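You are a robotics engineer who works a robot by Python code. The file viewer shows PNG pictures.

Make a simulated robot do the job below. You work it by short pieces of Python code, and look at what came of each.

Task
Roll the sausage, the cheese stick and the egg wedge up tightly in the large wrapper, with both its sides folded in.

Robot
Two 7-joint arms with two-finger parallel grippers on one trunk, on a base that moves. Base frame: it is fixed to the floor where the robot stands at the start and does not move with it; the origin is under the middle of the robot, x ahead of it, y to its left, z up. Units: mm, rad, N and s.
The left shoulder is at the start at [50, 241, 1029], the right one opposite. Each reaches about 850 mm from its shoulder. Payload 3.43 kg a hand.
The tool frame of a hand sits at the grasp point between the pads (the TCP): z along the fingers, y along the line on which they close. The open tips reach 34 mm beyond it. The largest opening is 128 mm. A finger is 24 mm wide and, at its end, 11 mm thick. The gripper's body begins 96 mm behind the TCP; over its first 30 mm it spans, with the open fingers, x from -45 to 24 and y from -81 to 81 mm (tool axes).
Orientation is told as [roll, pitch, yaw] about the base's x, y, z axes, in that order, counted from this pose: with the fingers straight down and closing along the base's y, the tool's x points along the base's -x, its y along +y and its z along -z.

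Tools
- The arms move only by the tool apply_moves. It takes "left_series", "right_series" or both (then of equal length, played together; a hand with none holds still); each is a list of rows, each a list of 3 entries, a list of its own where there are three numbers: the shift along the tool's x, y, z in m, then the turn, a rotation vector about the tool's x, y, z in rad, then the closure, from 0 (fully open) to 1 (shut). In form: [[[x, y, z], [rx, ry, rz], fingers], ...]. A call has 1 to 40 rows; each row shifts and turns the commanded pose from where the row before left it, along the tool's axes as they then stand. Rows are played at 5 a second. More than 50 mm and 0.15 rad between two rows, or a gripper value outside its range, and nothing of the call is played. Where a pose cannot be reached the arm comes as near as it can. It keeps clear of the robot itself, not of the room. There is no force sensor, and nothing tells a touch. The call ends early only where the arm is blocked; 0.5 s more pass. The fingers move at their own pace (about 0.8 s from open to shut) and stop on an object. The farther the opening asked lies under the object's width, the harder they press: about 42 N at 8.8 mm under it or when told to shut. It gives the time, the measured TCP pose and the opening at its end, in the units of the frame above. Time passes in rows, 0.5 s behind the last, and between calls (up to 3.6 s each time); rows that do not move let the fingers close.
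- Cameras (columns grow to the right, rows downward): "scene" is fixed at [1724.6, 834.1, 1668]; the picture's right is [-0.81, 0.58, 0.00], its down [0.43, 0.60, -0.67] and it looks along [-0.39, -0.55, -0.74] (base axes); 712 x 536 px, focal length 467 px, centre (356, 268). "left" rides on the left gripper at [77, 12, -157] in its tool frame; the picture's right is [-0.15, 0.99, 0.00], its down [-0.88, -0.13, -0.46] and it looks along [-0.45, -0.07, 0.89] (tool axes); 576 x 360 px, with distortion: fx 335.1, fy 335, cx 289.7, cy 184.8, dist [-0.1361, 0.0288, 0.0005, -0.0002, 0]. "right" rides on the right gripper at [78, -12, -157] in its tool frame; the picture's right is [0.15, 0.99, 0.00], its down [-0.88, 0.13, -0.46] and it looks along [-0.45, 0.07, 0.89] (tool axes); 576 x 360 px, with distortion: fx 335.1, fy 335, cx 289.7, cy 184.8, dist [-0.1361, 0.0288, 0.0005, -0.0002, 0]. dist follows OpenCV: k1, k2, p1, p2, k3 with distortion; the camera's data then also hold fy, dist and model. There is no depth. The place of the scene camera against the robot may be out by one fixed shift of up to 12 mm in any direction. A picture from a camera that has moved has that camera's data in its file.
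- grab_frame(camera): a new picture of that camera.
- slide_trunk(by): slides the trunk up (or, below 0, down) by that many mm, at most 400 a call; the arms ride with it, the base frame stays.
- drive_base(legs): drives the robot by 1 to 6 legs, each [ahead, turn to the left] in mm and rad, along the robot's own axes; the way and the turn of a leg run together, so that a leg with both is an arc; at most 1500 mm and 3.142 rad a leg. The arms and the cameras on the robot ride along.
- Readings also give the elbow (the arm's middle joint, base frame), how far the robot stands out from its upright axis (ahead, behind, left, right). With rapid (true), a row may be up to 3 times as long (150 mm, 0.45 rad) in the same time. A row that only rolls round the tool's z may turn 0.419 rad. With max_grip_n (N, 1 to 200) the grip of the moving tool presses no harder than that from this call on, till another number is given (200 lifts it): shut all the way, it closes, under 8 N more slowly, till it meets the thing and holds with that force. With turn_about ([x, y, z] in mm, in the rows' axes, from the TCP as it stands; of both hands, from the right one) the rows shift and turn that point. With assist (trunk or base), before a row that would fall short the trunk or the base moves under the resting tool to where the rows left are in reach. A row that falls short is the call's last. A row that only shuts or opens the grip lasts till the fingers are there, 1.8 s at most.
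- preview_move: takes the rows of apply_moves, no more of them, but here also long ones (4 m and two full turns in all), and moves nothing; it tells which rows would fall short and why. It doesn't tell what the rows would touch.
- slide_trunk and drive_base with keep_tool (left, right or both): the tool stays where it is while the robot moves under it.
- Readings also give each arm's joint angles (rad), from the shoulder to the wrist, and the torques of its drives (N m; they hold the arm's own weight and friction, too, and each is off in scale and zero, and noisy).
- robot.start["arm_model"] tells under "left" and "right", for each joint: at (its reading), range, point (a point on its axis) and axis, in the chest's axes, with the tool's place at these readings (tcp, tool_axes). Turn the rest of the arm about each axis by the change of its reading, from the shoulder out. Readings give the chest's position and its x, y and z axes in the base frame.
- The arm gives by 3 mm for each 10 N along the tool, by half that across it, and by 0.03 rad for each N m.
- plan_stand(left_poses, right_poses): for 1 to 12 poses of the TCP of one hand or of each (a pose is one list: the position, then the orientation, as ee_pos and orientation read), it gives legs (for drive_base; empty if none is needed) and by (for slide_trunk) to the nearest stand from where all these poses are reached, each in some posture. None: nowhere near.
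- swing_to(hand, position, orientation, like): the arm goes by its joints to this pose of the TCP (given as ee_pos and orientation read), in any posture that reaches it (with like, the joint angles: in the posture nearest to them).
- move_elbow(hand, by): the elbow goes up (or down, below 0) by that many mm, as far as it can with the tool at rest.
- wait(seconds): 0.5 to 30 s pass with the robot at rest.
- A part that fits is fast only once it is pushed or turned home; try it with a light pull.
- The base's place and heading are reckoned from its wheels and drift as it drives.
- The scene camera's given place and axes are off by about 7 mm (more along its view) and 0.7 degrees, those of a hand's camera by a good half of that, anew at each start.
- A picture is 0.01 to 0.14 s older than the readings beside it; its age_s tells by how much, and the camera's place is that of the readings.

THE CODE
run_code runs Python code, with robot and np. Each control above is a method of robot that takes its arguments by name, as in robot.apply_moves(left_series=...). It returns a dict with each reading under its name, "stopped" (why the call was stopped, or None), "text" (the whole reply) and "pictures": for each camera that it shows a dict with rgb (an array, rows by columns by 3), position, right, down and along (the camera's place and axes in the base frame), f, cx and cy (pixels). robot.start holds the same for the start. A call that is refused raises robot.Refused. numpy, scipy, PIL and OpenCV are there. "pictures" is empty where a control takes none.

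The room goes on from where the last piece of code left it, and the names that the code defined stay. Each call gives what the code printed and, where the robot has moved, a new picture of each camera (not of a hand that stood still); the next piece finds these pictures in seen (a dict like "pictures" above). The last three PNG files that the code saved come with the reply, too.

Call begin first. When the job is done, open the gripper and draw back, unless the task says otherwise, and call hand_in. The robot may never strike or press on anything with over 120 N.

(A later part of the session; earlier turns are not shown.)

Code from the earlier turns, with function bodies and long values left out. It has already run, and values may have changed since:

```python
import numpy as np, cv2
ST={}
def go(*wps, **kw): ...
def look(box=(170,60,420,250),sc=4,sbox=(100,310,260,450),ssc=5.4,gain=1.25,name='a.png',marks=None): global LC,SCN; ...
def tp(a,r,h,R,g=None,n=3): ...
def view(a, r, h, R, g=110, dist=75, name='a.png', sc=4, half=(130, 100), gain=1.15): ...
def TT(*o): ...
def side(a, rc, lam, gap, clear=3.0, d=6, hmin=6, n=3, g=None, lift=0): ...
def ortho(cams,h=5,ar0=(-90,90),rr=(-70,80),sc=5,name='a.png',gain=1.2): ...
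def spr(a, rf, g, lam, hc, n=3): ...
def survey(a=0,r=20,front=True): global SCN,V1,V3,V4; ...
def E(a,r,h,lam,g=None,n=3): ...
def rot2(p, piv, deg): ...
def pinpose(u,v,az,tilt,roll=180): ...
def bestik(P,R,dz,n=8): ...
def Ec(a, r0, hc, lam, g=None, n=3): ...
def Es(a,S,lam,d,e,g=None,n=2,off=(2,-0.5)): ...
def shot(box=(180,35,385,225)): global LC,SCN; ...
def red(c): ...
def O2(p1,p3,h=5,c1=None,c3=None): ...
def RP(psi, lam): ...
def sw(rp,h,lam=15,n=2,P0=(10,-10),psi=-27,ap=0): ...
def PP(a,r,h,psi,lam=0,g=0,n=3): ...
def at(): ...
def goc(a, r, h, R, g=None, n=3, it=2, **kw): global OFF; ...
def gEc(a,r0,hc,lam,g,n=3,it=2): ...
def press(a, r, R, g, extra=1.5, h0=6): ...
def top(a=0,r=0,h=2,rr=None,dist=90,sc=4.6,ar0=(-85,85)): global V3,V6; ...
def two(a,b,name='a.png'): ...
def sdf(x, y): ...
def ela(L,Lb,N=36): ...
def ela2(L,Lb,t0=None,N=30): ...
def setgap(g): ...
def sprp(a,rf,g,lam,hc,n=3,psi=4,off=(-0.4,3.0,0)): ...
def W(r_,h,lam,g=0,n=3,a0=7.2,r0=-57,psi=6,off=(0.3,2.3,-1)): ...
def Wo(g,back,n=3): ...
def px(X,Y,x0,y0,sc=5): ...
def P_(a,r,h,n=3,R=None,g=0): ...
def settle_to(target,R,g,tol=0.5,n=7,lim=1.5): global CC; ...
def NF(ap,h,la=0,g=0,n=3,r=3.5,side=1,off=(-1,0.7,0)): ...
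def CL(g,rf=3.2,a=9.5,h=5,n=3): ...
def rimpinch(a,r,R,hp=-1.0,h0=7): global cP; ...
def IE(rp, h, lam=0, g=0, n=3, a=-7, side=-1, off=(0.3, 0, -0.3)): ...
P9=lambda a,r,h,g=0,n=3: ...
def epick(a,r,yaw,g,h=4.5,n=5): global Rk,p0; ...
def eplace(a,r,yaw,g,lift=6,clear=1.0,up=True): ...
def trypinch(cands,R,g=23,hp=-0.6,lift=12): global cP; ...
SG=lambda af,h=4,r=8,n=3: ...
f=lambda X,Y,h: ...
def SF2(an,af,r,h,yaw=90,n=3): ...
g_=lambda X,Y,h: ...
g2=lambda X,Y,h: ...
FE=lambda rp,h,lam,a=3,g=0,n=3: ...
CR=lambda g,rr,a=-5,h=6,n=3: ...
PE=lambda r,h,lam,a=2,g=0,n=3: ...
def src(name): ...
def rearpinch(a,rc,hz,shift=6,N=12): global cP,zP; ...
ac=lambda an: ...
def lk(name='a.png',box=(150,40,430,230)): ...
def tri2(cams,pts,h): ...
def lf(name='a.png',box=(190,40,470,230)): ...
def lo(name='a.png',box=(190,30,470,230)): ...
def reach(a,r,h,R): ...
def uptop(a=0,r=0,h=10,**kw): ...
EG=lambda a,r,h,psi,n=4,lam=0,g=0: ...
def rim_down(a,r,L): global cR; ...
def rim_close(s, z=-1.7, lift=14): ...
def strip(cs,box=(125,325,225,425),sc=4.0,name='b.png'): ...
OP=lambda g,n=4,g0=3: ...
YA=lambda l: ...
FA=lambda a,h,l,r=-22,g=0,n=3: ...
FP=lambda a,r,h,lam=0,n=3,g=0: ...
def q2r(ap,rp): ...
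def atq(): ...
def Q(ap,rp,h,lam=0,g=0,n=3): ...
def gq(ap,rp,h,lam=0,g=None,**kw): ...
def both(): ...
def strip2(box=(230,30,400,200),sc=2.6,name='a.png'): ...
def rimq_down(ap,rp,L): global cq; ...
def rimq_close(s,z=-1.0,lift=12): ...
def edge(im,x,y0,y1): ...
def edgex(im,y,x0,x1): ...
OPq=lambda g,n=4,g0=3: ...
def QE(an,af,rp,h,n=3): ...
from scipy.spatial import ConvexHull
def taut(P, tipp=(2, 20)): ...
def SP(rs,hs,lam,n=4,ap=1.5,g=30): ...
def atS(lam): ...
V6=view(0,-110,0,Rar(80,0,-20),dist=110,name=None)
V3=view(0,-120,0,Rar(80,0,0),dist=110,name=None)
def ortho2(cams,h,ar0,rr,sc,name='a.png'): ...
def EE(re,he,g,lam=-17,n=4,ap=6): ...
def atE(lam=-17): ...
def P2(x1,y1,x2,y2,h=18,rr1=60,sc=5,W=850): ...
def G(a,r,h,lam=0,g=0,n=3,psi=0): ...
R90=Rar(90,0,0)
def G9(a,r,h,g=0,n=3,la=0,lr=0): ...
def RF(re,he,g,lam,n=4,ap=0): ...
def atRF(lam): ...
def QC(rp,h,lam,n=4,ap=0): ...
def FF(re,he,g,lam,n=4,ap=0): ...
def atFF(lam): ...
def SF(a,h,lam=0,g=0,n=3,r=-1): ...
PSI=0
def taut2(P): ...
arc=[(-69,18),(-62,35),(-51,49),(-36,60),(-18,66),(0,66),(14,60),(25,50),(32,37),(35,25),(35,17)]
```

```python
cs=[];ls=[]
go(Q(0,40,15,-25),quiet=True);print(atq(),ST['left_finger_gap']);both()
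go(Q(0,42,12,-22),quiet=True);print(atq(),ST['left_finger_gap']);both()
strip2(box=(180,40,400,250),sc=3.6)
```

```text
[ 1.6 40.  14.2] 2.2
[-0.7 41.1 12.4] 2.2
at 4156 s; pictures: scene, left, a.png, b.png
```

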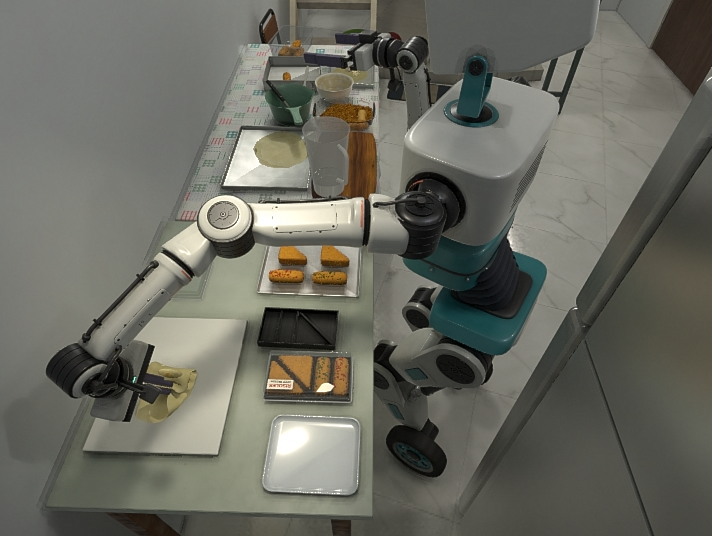

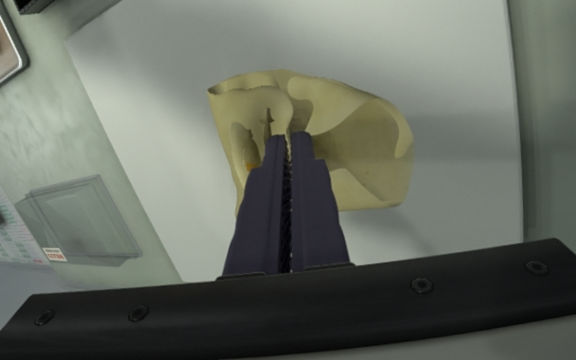

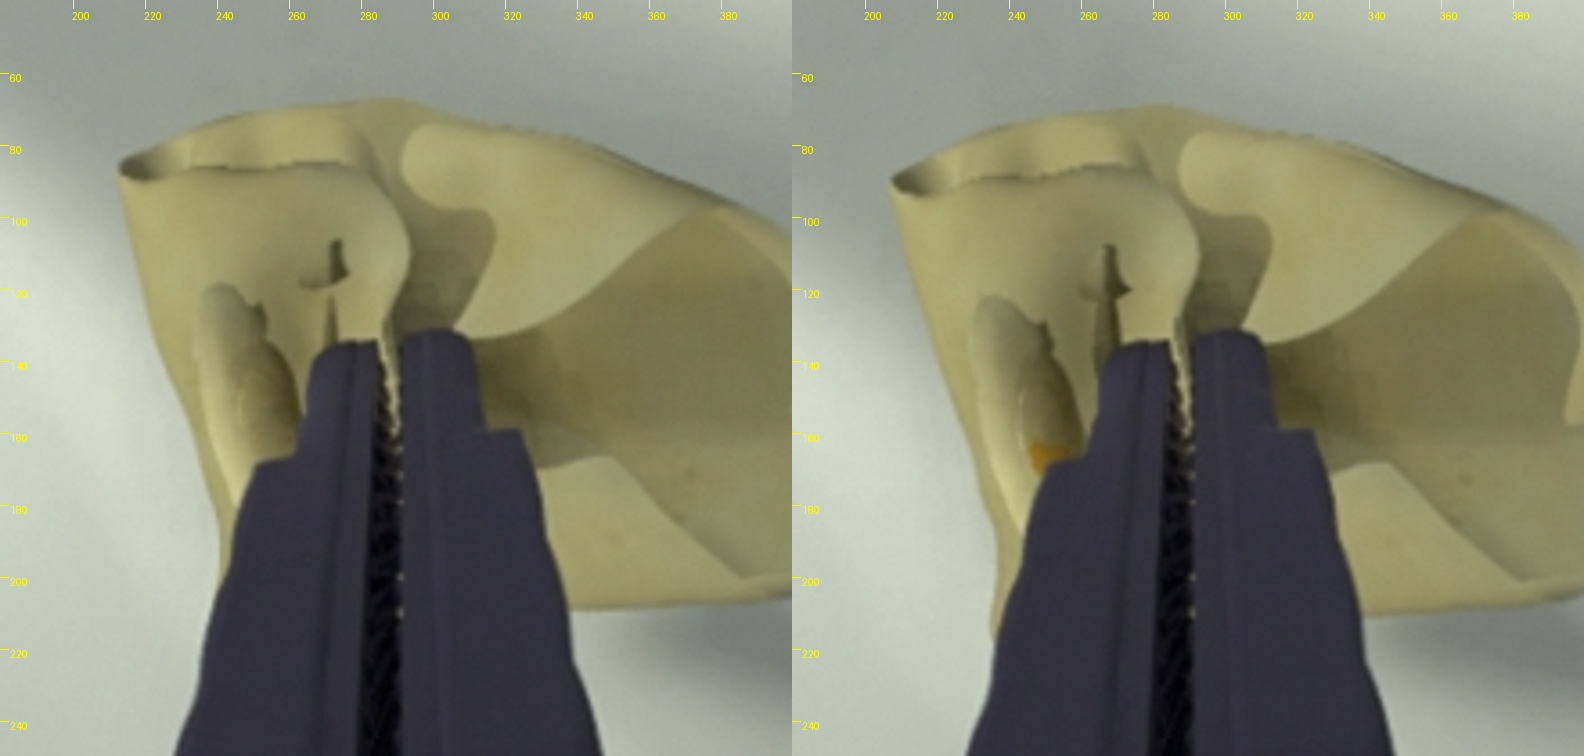

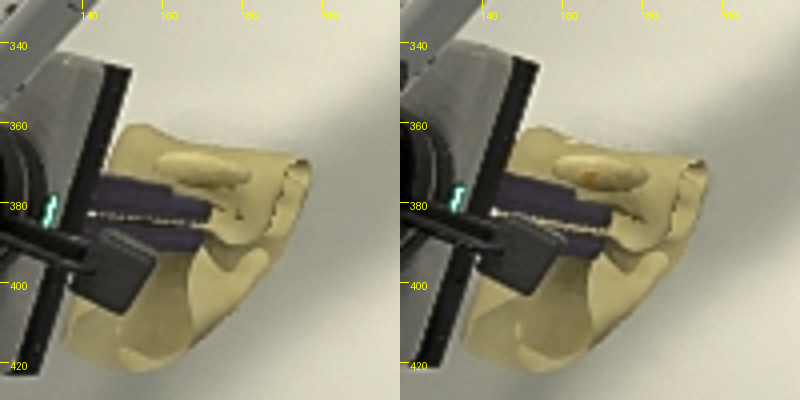

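```python
cs=[];ls=[]
go(EE(40.5,13,11,-18,4,0),EE(40.5,13,11,-18,3,0),quiet=True,max_grip_n=200);print(atE(-18));both()
go(EE(44,26,11,-15,4,0),EE(46,50,11,-10,3,0),quiet=True);both()
strip2(box=(180,40,400,250),sc=3.6,name='c.png')
uptop(5,15,h=14,rr=(-50,110),ar0=(-70,75),sc=5.8)
```

```text
[-1.1 40.2 13.3 11.6]
at 4165 s; pictures: scene, left, c.png, b.png, a.png
```

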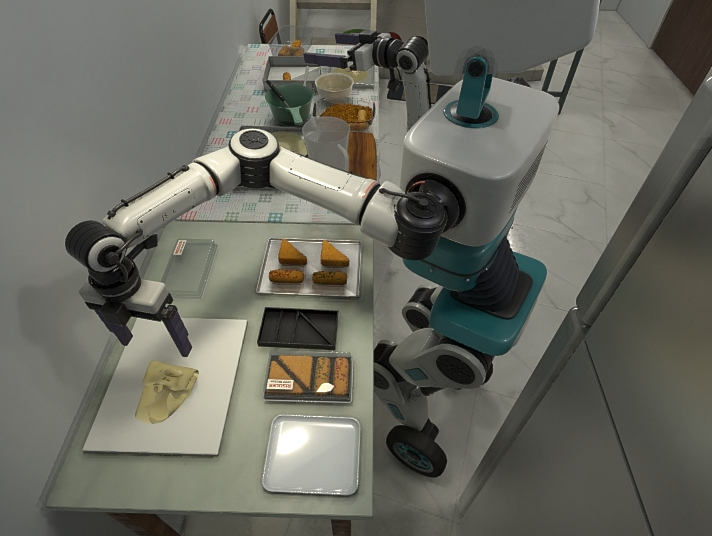

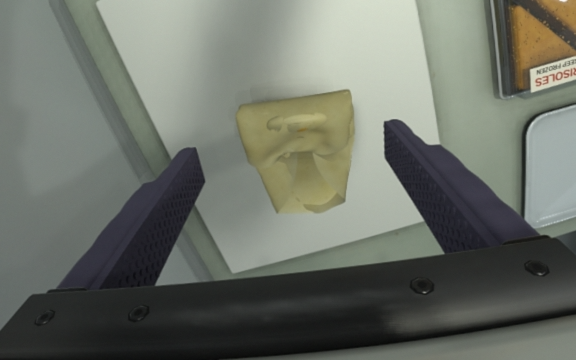

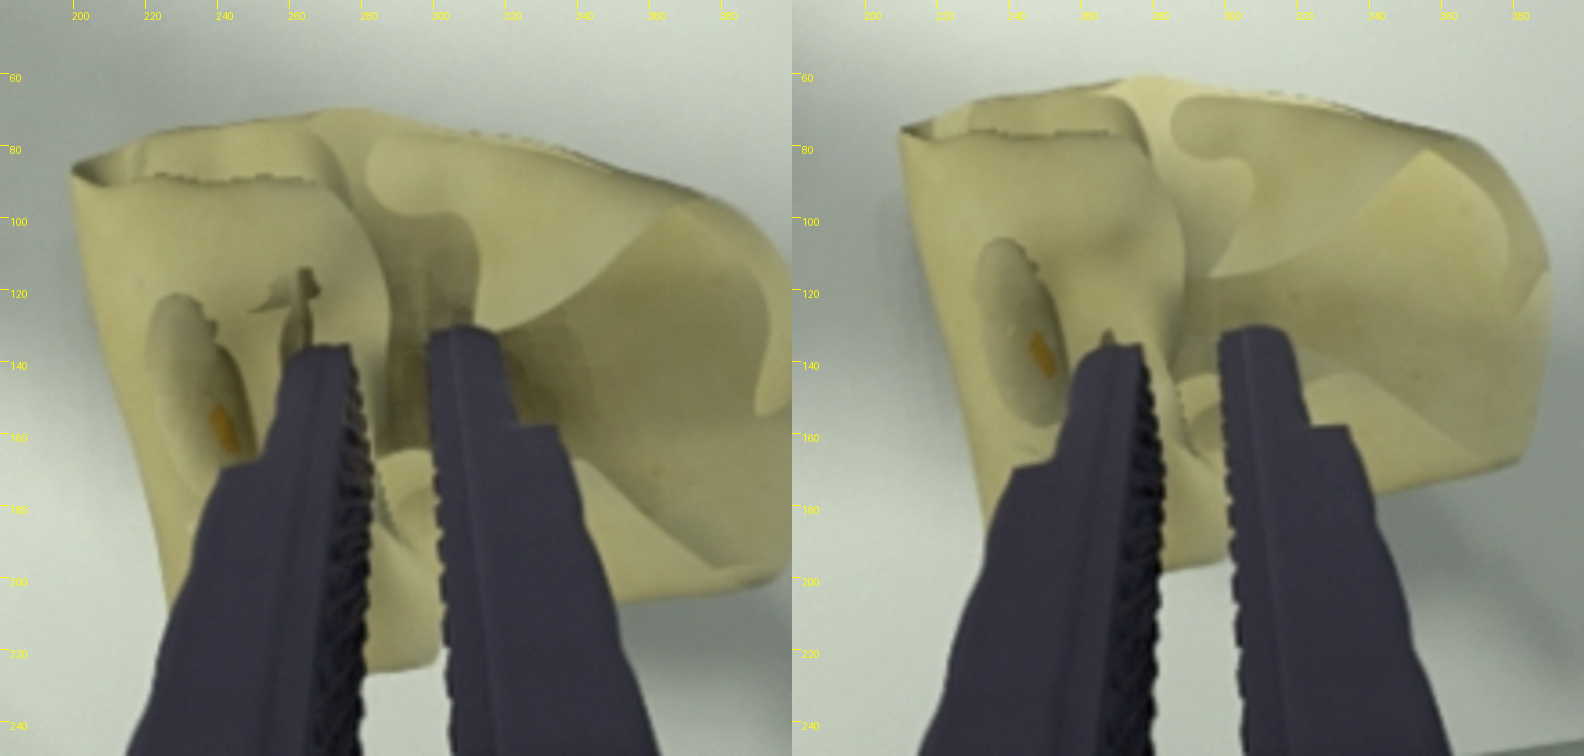

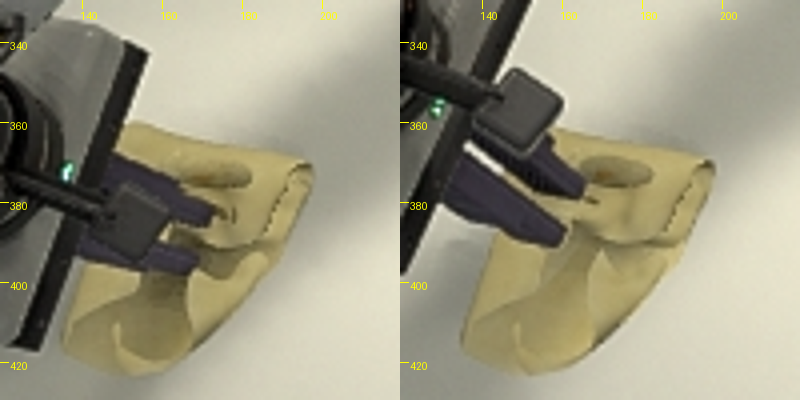

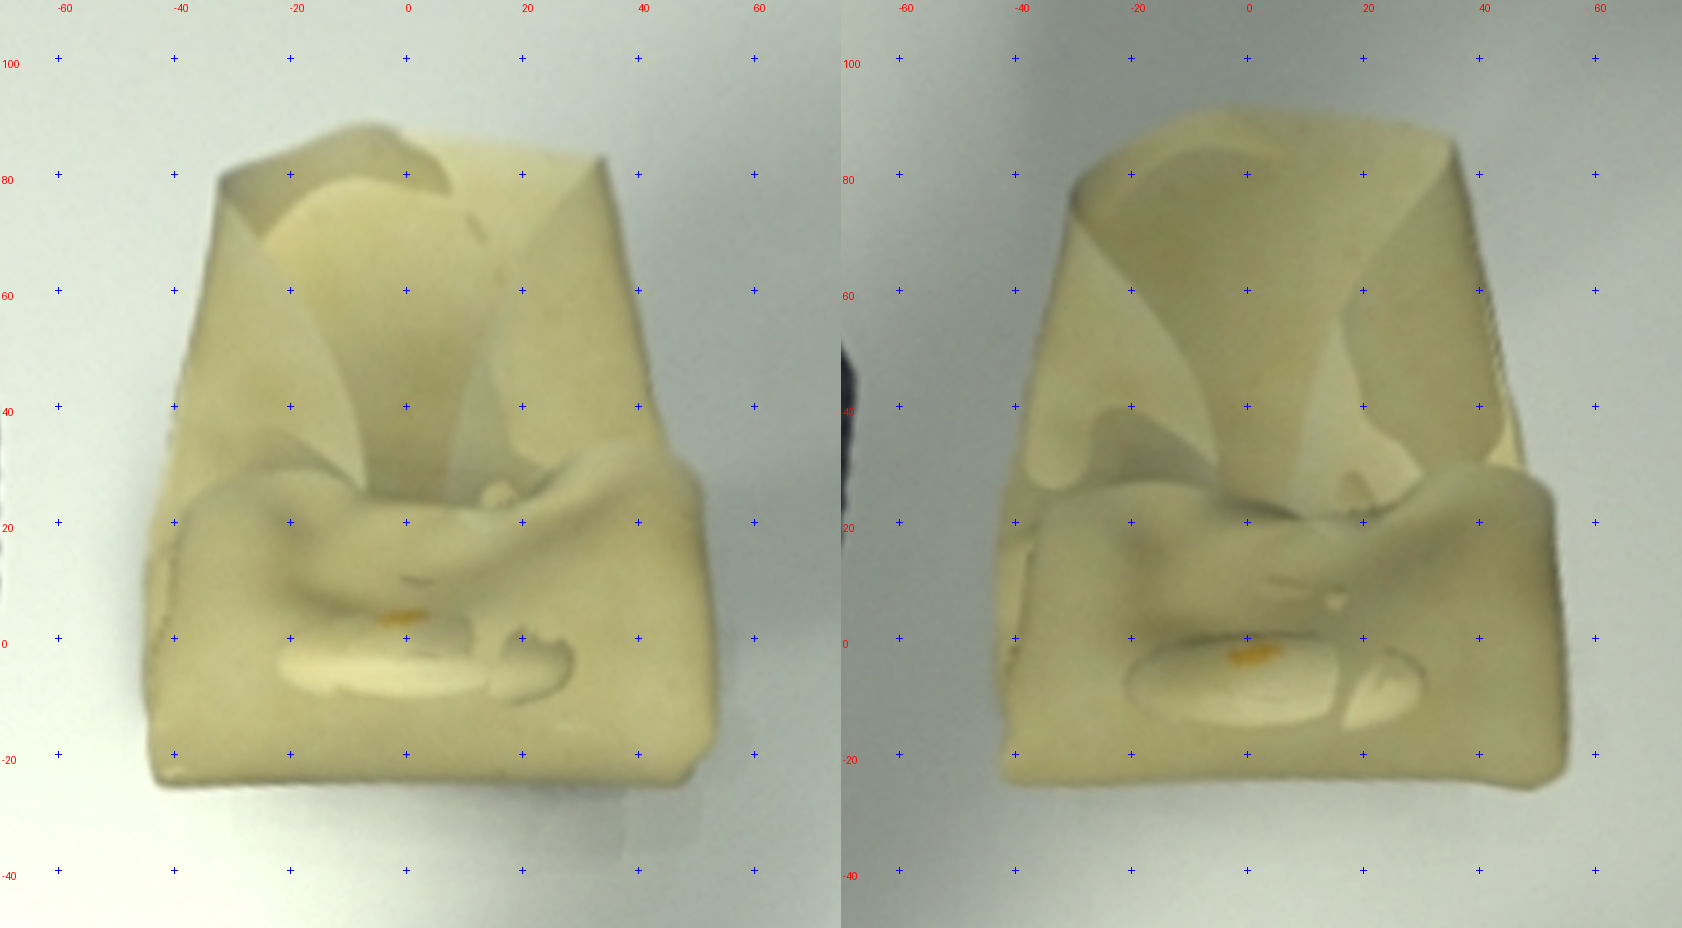

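```python
O=np.array([3.,0.]);PSI=0
go(tp(3,-6,75,R90,50,4),quiet=True)
go(tp(3,-6,55,RP(PSI,0),46,5),quiet=True,astep=0.14);print(ST['left_elbow'])
setgap(46)
gq(0,-7,36,0,46,n=3,it=2)
gq(0,-7,24,0,46,n=3,it=2)
cs=[];ls=[];both()
go(Q(0,-7,12,0,46,4),Q(0,-7,5.5,0,46,4),quiet=True);print(atq());both()
go(Q(0,-7,5.5,0,38,5),Q(0,-7,5.5,0,28,5),Q(0,-7,5.5,0,28,4),quiet=True,max_grip_n=4);print(atq(),ST['left_finger_gap']);both()
strip2(box=(210,50,380,240),sc=3.4)
```

```text
[1462.7, 155.6, 1146.5]
gap set 46.7
at [ 1.1 -6.3 35. ] off [0.6 2.4 3.1] gap 46.7
 q [-1.9 -6.3 35. ]
at [ 3.8 -6.4 23.6] off [1.2 1.3 4.4] gap 46.7
 q [ 0.8 -6.4 23.6]
[-0.4 -5.6  6.9]
[-0.3 -5.8  6.7] 30.8
at 4180 s; pictures: scene, left, a.png, b.png
```

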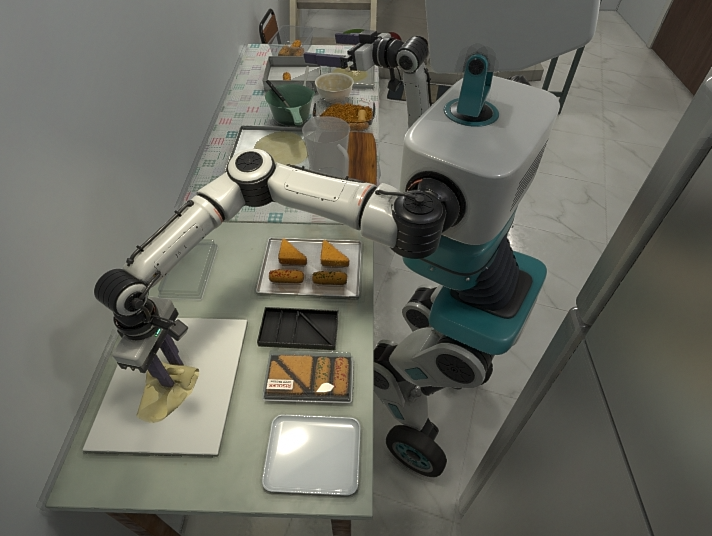

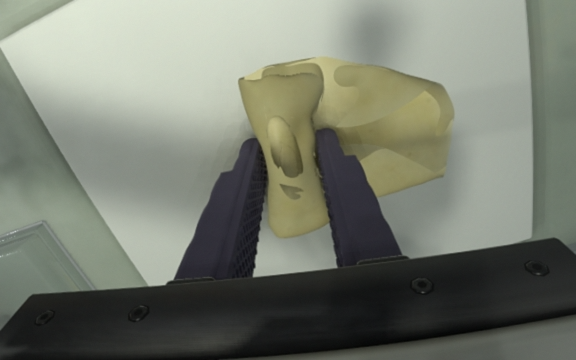

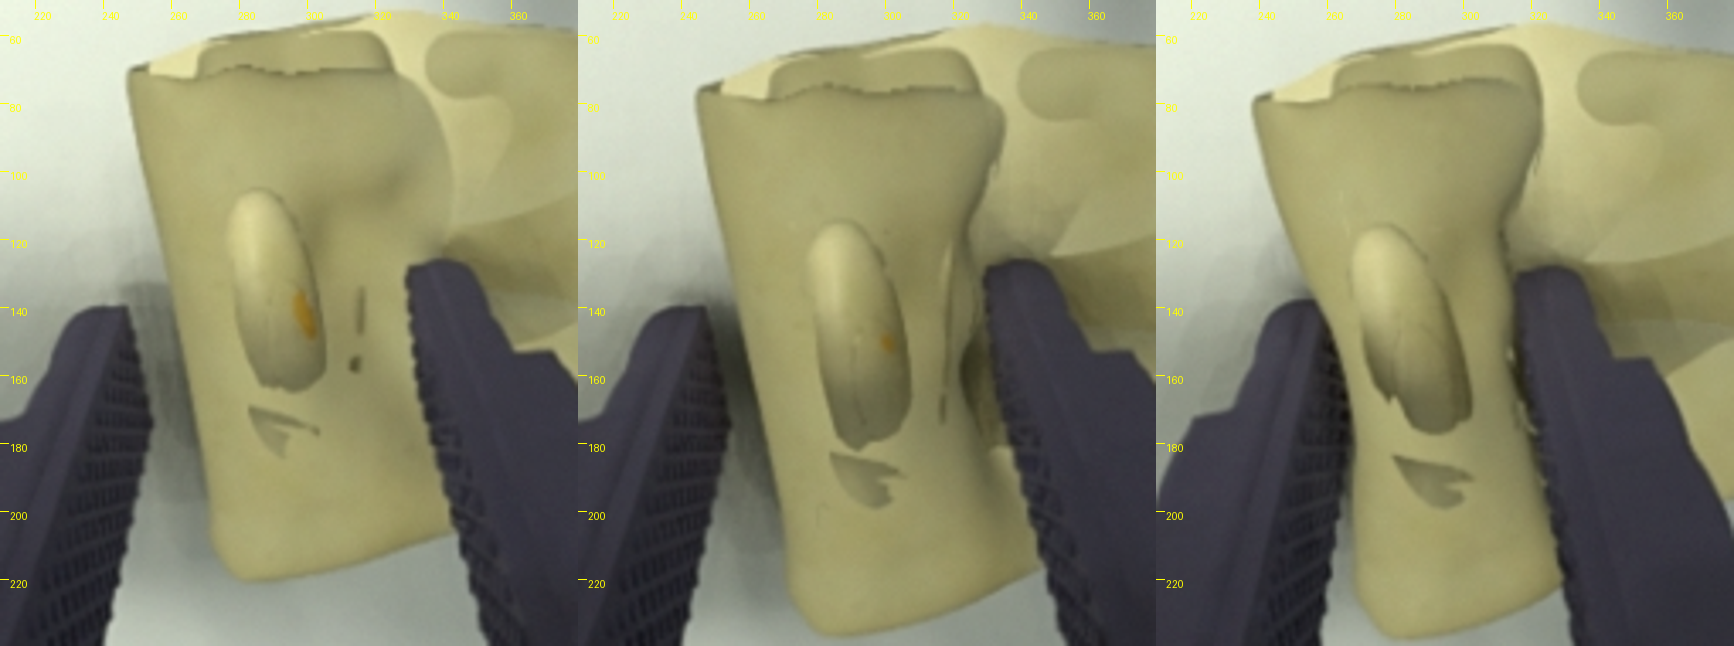

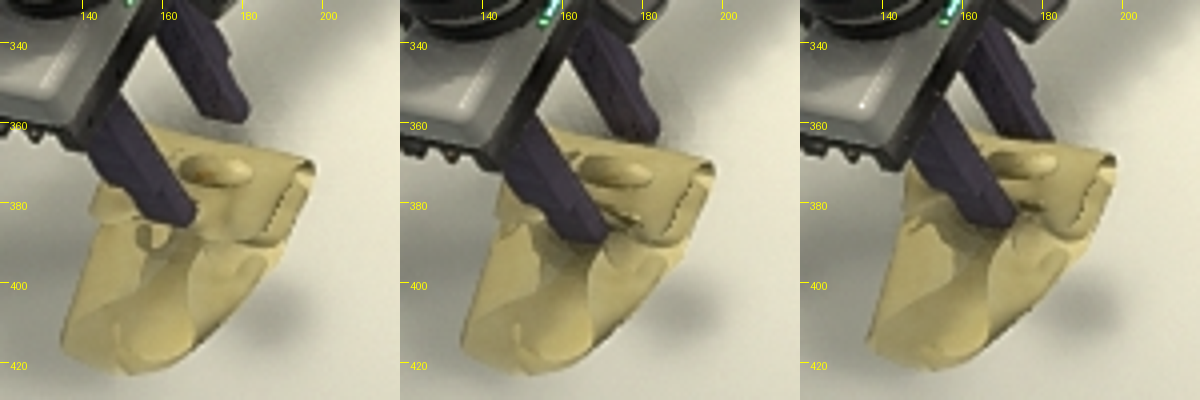

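```python
cs=[];ls=[]
go(Q(0,-6,6,0,38,4),Q(0,-5,6.5,0,48,4),Q(0,-5,6.5,0,48,2),quiet=True,max_grip_n=200);both()
go(Q(0,-3,22,0,52,4),Q(0,-3,36,0,52,3),Q(34,-3,36,0,52,4),quiet=True);print(atq(),ST['left_finger_gap']);both()
strip2(box=(200,0,390,240),sc=3.4)
```

```text
[34.  -2.5 34.8] 51.7
at 4200 s; pictures: scene, left, a.png, b.png
```

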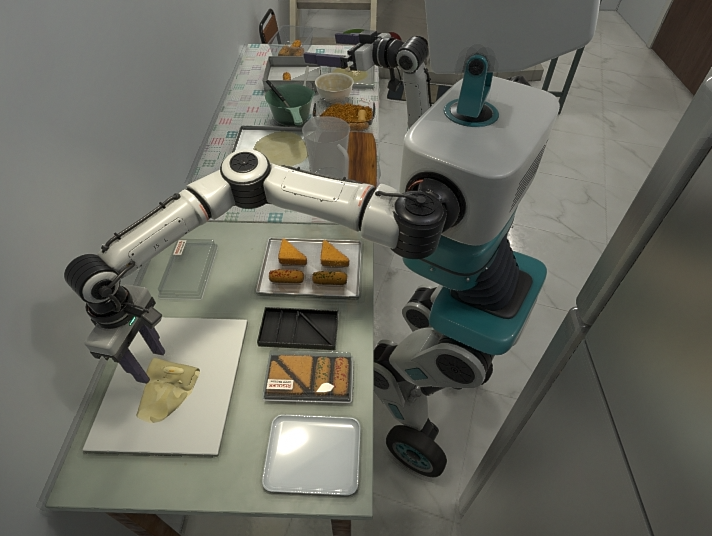

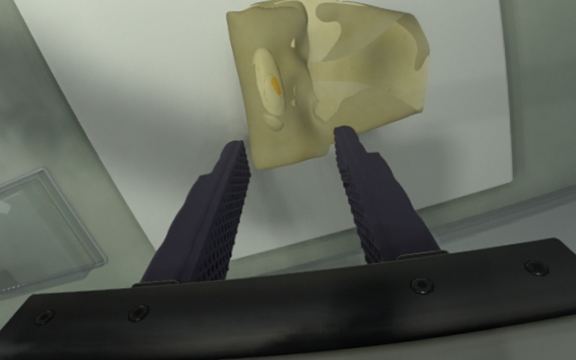

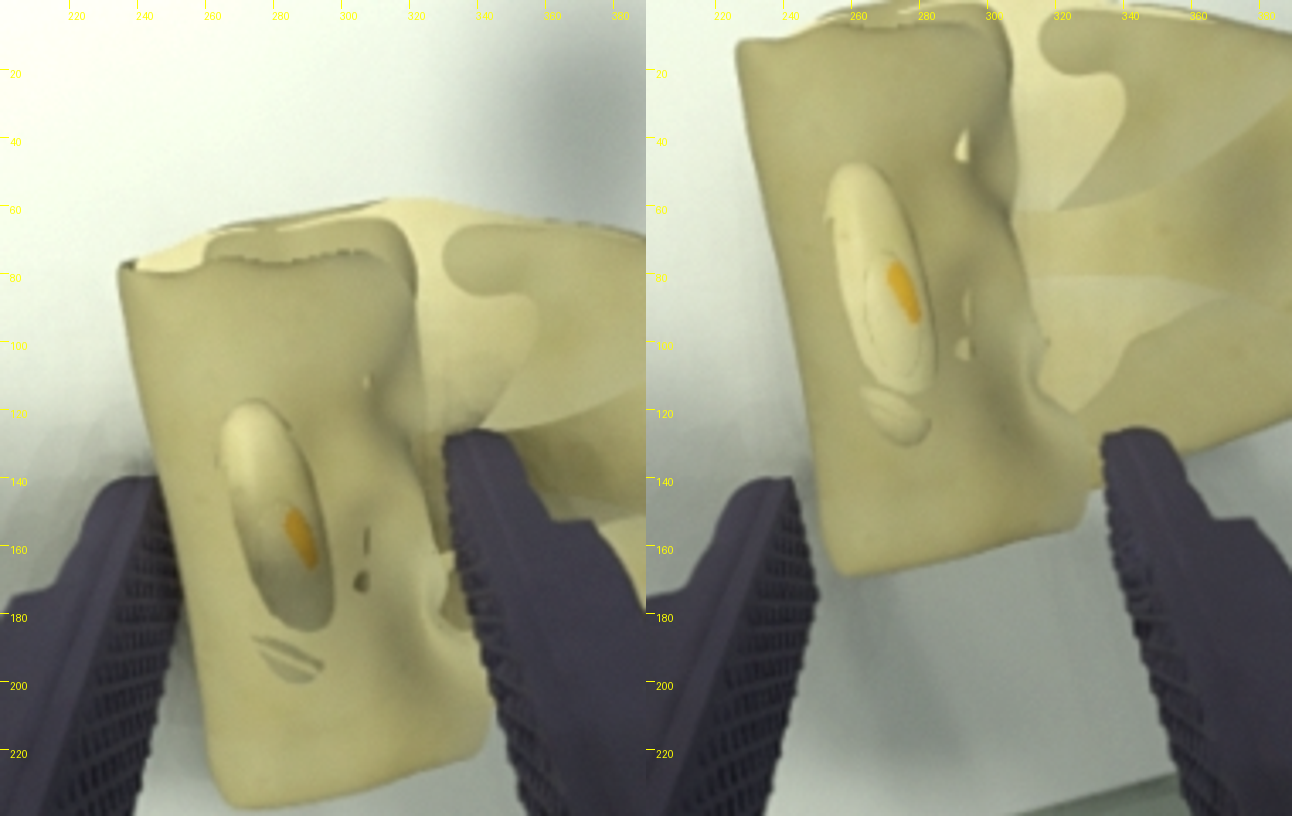

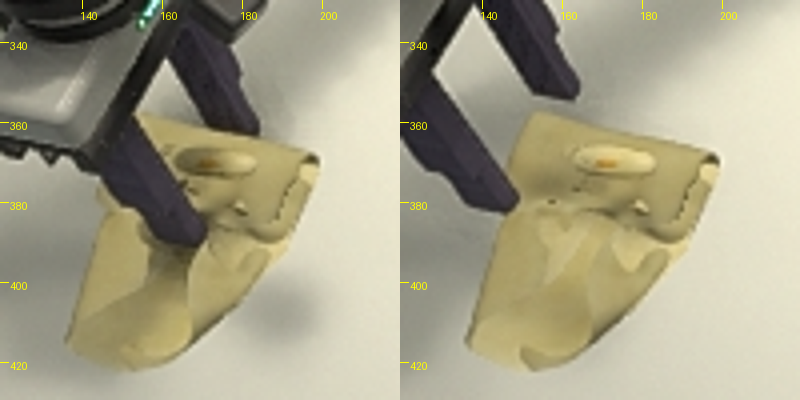

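```python
cs=[];ls=[]
go(Q(33,-8,26,0,50,3),Q(33,-9,14,0,48,4),Q(33,-9.5,7,0,46,4),quiet=True);print(atq());both()
go(Q(33,-9,6,0,38,5),Q(33,-9,6,0,29,5),Q(33,-9,6,0,29,4),quiet=True,max_grip_n=3);print(atq(),ST['left_finger_gap']);both()
go(Q(33,-9,6,0,38,4),Q(33,-8,6.5,0,50,4),Q(33,-8,6.5,0,50,2),Q(33,-8,36,0,50,4),quiet=True,max_grip_n=200);both()
strip2(box=(200,0,390,200),sc=3)
```

```text
[32.7 -9.8  7.2]
[34.  -9.1  5. ] 29.6
at 4210 s; pictures: scene, left, a.png, b.png
```

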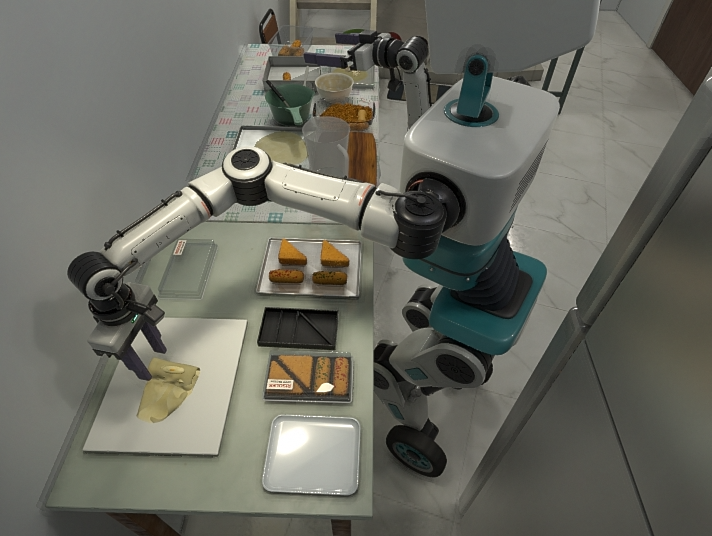

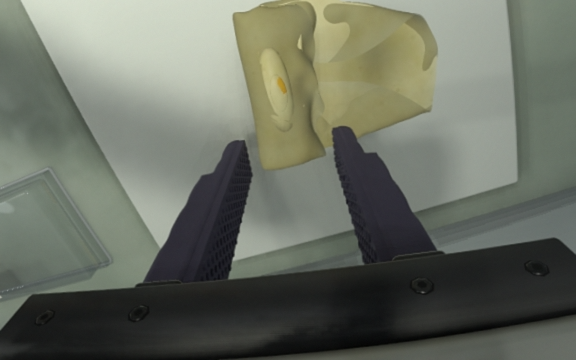

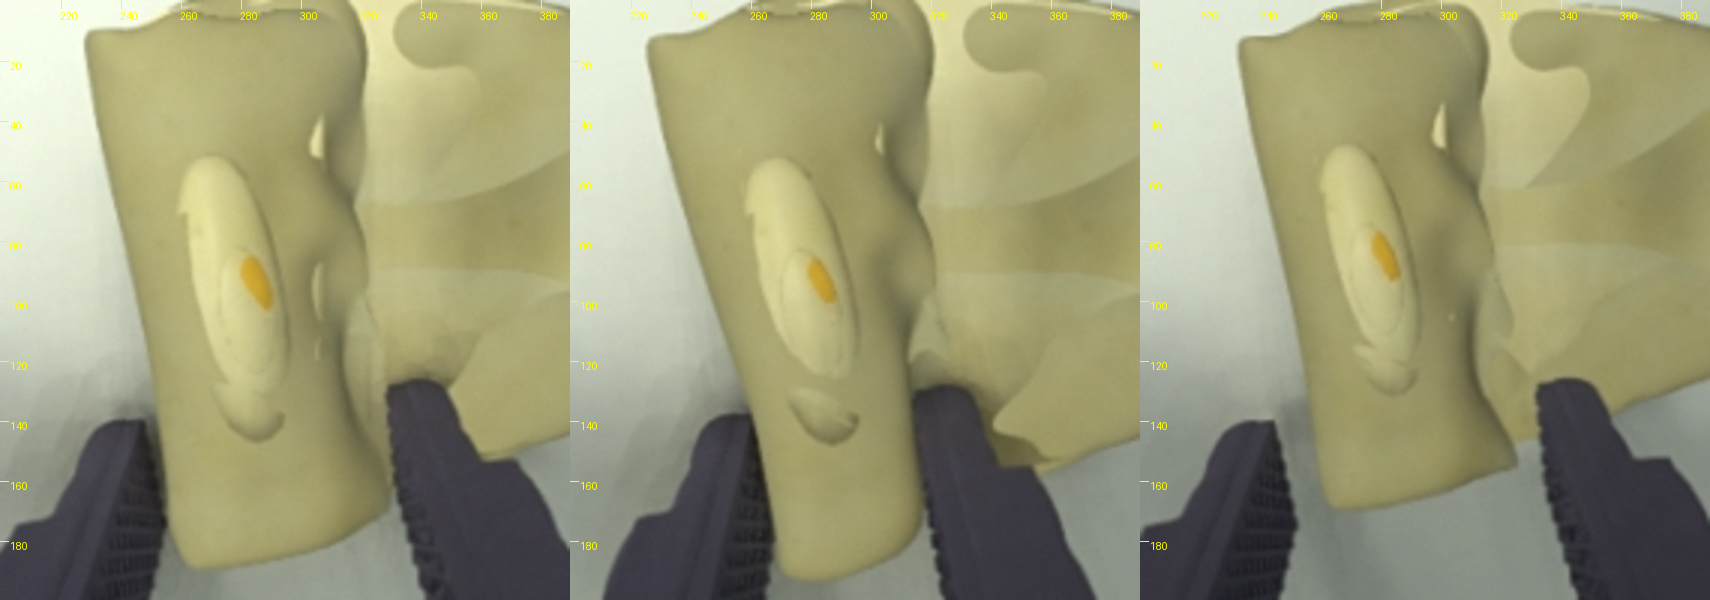

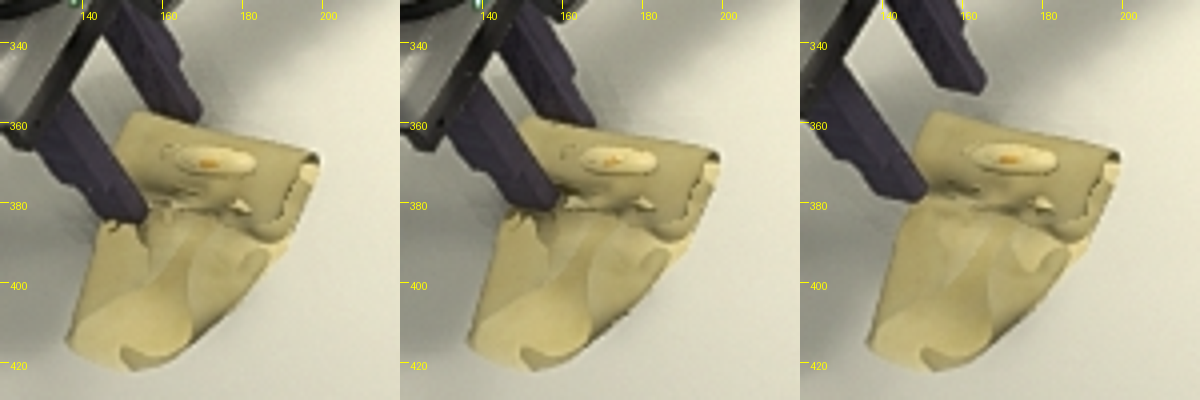

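```python
cs=[];ls=[]
go(Q(-29,-6,36,0,54,6),quiet=True);setgap(54);both()
go(Q(-29,-6,24,0,52,3),Q(-29,-7,14,0,50,4),Q(-29,-7,7,0,48,4),quiet=True);print(atq());both()
go(Q(-29,-7,6,0,38,5),Q(-29,-7,6,0,29,5),Q(-29,-7,6,0,29,4),quiet=True,max_grip_n=3);print(atq(),ST['left_finger_gap']);both()
go(Q(-29,-7,6,0,38,4),Q(-29,-6,6.5,0,52,4),Q(-29,-6,6.5,0,52,2),Q(-29,-6,36,0,52,4),quiet=True,max_grip_n=200);both()
strip2(box=(210,90,390,290),sc=2.4,name='c.png')
uptop(5,15,h=14,rr=(-50,110),ar0=(-70,75),sc=5.8)
```

```text
gap set 53.8
[-28.6  -6.2   7.9]
[-26.9  -6.8   6.6] 29.1
at 4235 s; pictures: scene, left, c.png, b.png, a.png
```

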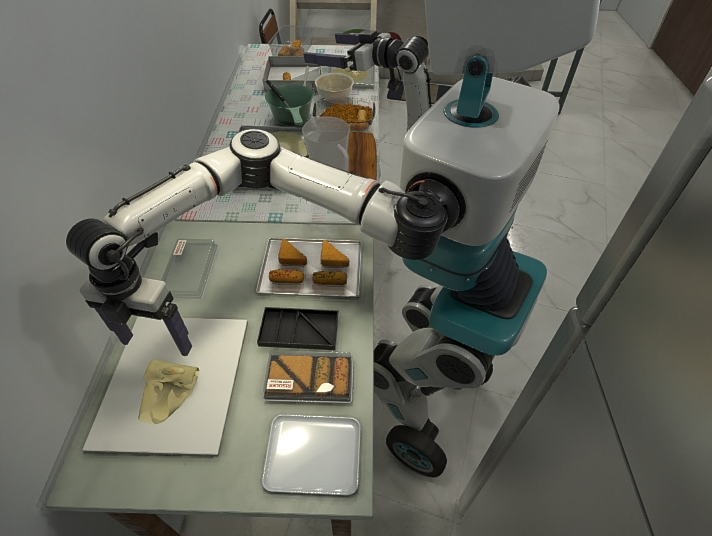

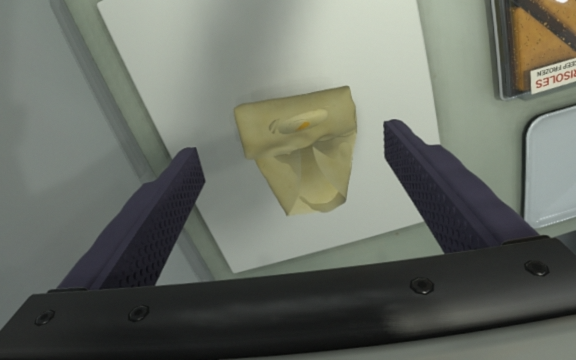

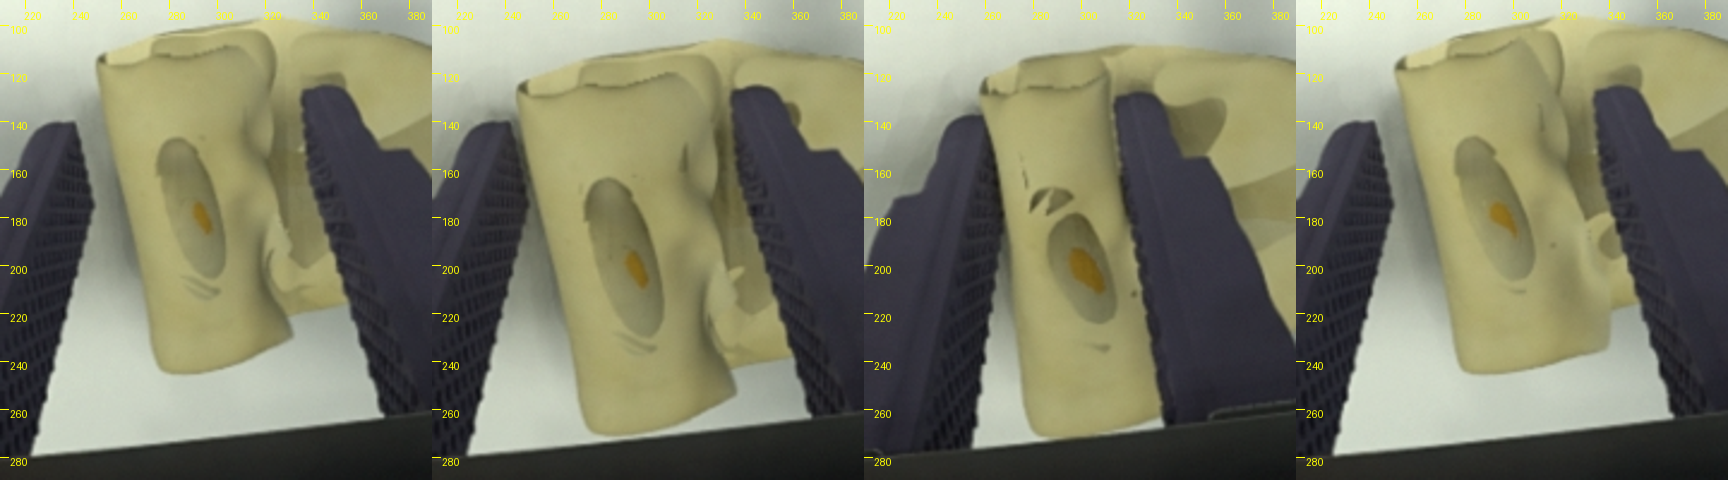

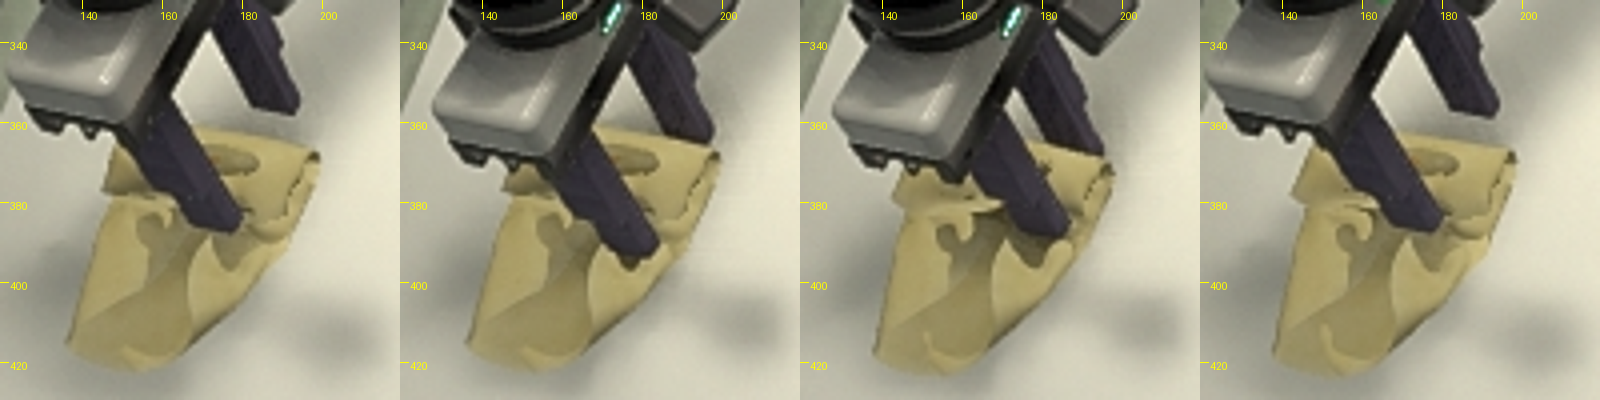

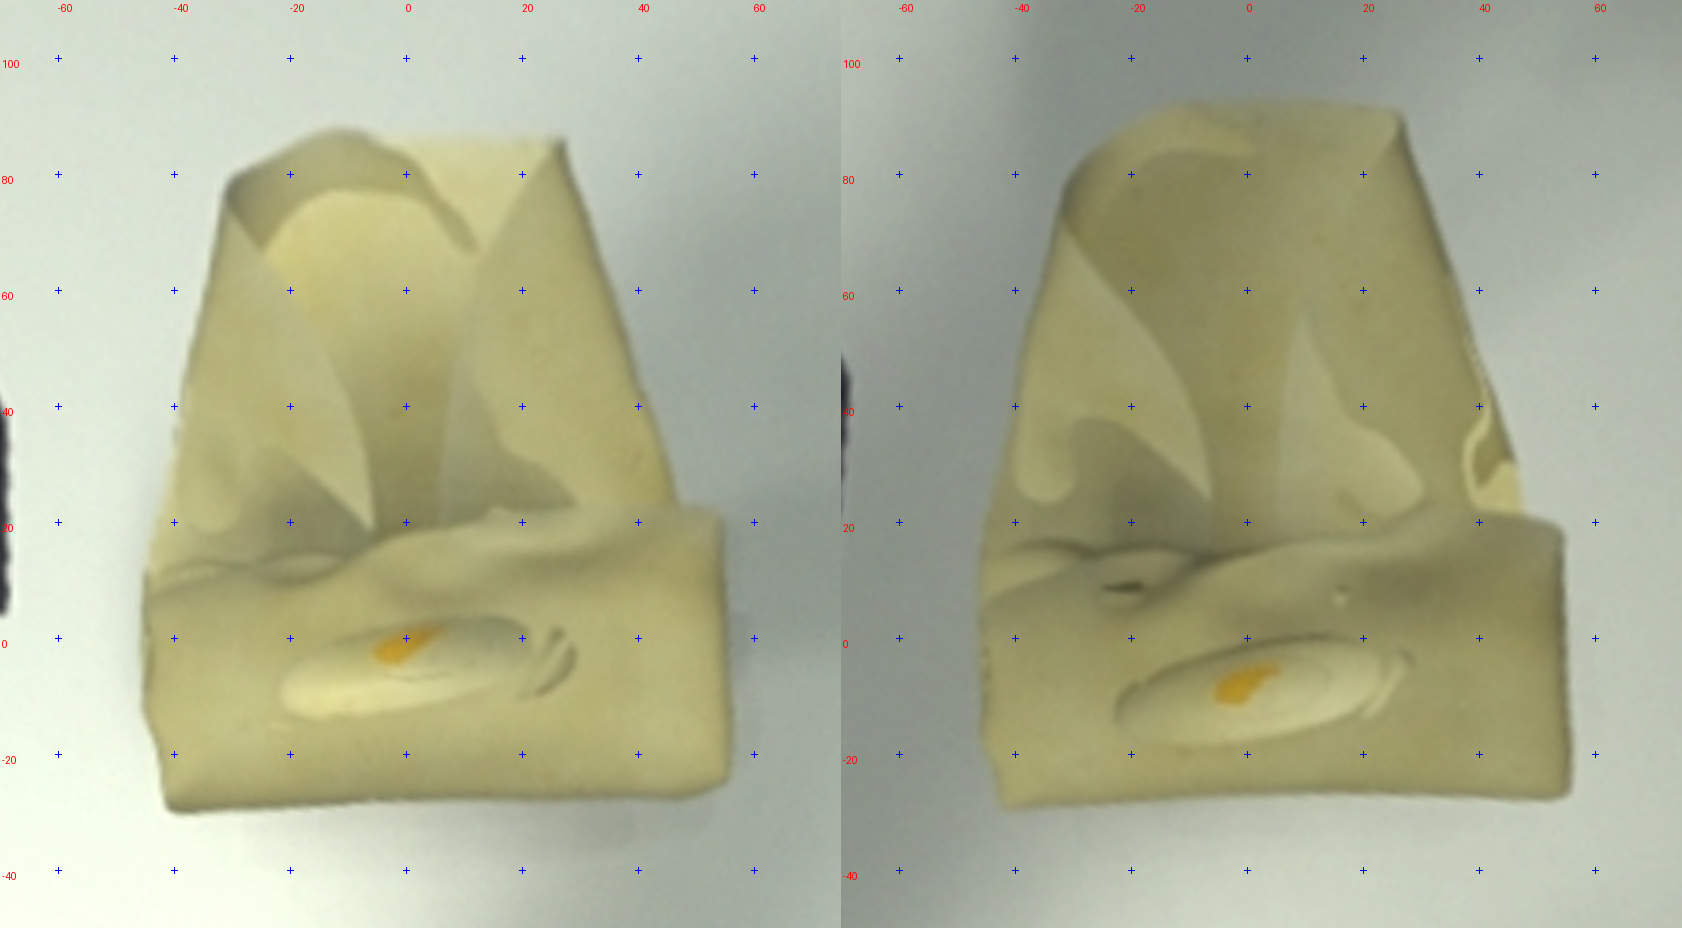

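```python
O=np.array([2.,0.]);PSI=0
def taut3(P):
    pts=np.array([(9,0.6),(12.5,3),(13,15),(3,26),(-7,29),(-15,26),(-26,14),(-27,8),(-20,0.6),P],float)
    v=list(ConvexHull(pts).vertices);s=v.index(0);L=0;i=s
    while v[i%len(v)]!=len(pts)-1:
        L+=np.linalg.norm(pts[v[(i+1)%len(v)]]-pts[v[i%len(v)]]);i+=1
    return L
arc=[(84,22),(74,45),(58,63),(38,74),(16,78),(-4,76),(-21,67),(-34,53),(-42,37),(-44,22),(-42,12),(-40,6)]
print([round(float(taut3(p)),1) for p in arc])
ortho([V3,V6],h=1,ar0=(-50,50),rr=(70,110),sc=8,name='c.png')
go(tp(2,85,75,R90,24,4),quiet=True)
go(tp(2,90,50,RP(PSI,-3),24,5),quiet=True,astep=0.14)
rimq_down(0,94.5-3.5,-3)
look(box=(220,70,370,210),sc=5,sbox=(110,350,210,440),ssc=7)
print(ST['left_elbow'])
```

```text
[78.0, 78.7, 79.5, 79.7, 79.3, 79.6, 78.4, 76.9, 77.5, 79.2, 80.5, 82.1]
gap set 23.5
at [ 2.9 91.5 17.3] off [2.1 1.8 3.7] gap 23.5
 q [ 0.9 91.5 17.3]
at [ 3.8 90.7  7.2] off [2.4 2.  3.8] gap 23.5
 q [ 1.8 90.7  7.2]
[1549.0, 226.3, 1111.6]
at 4244 s; pictures: scene, left, c.png, a.png
```

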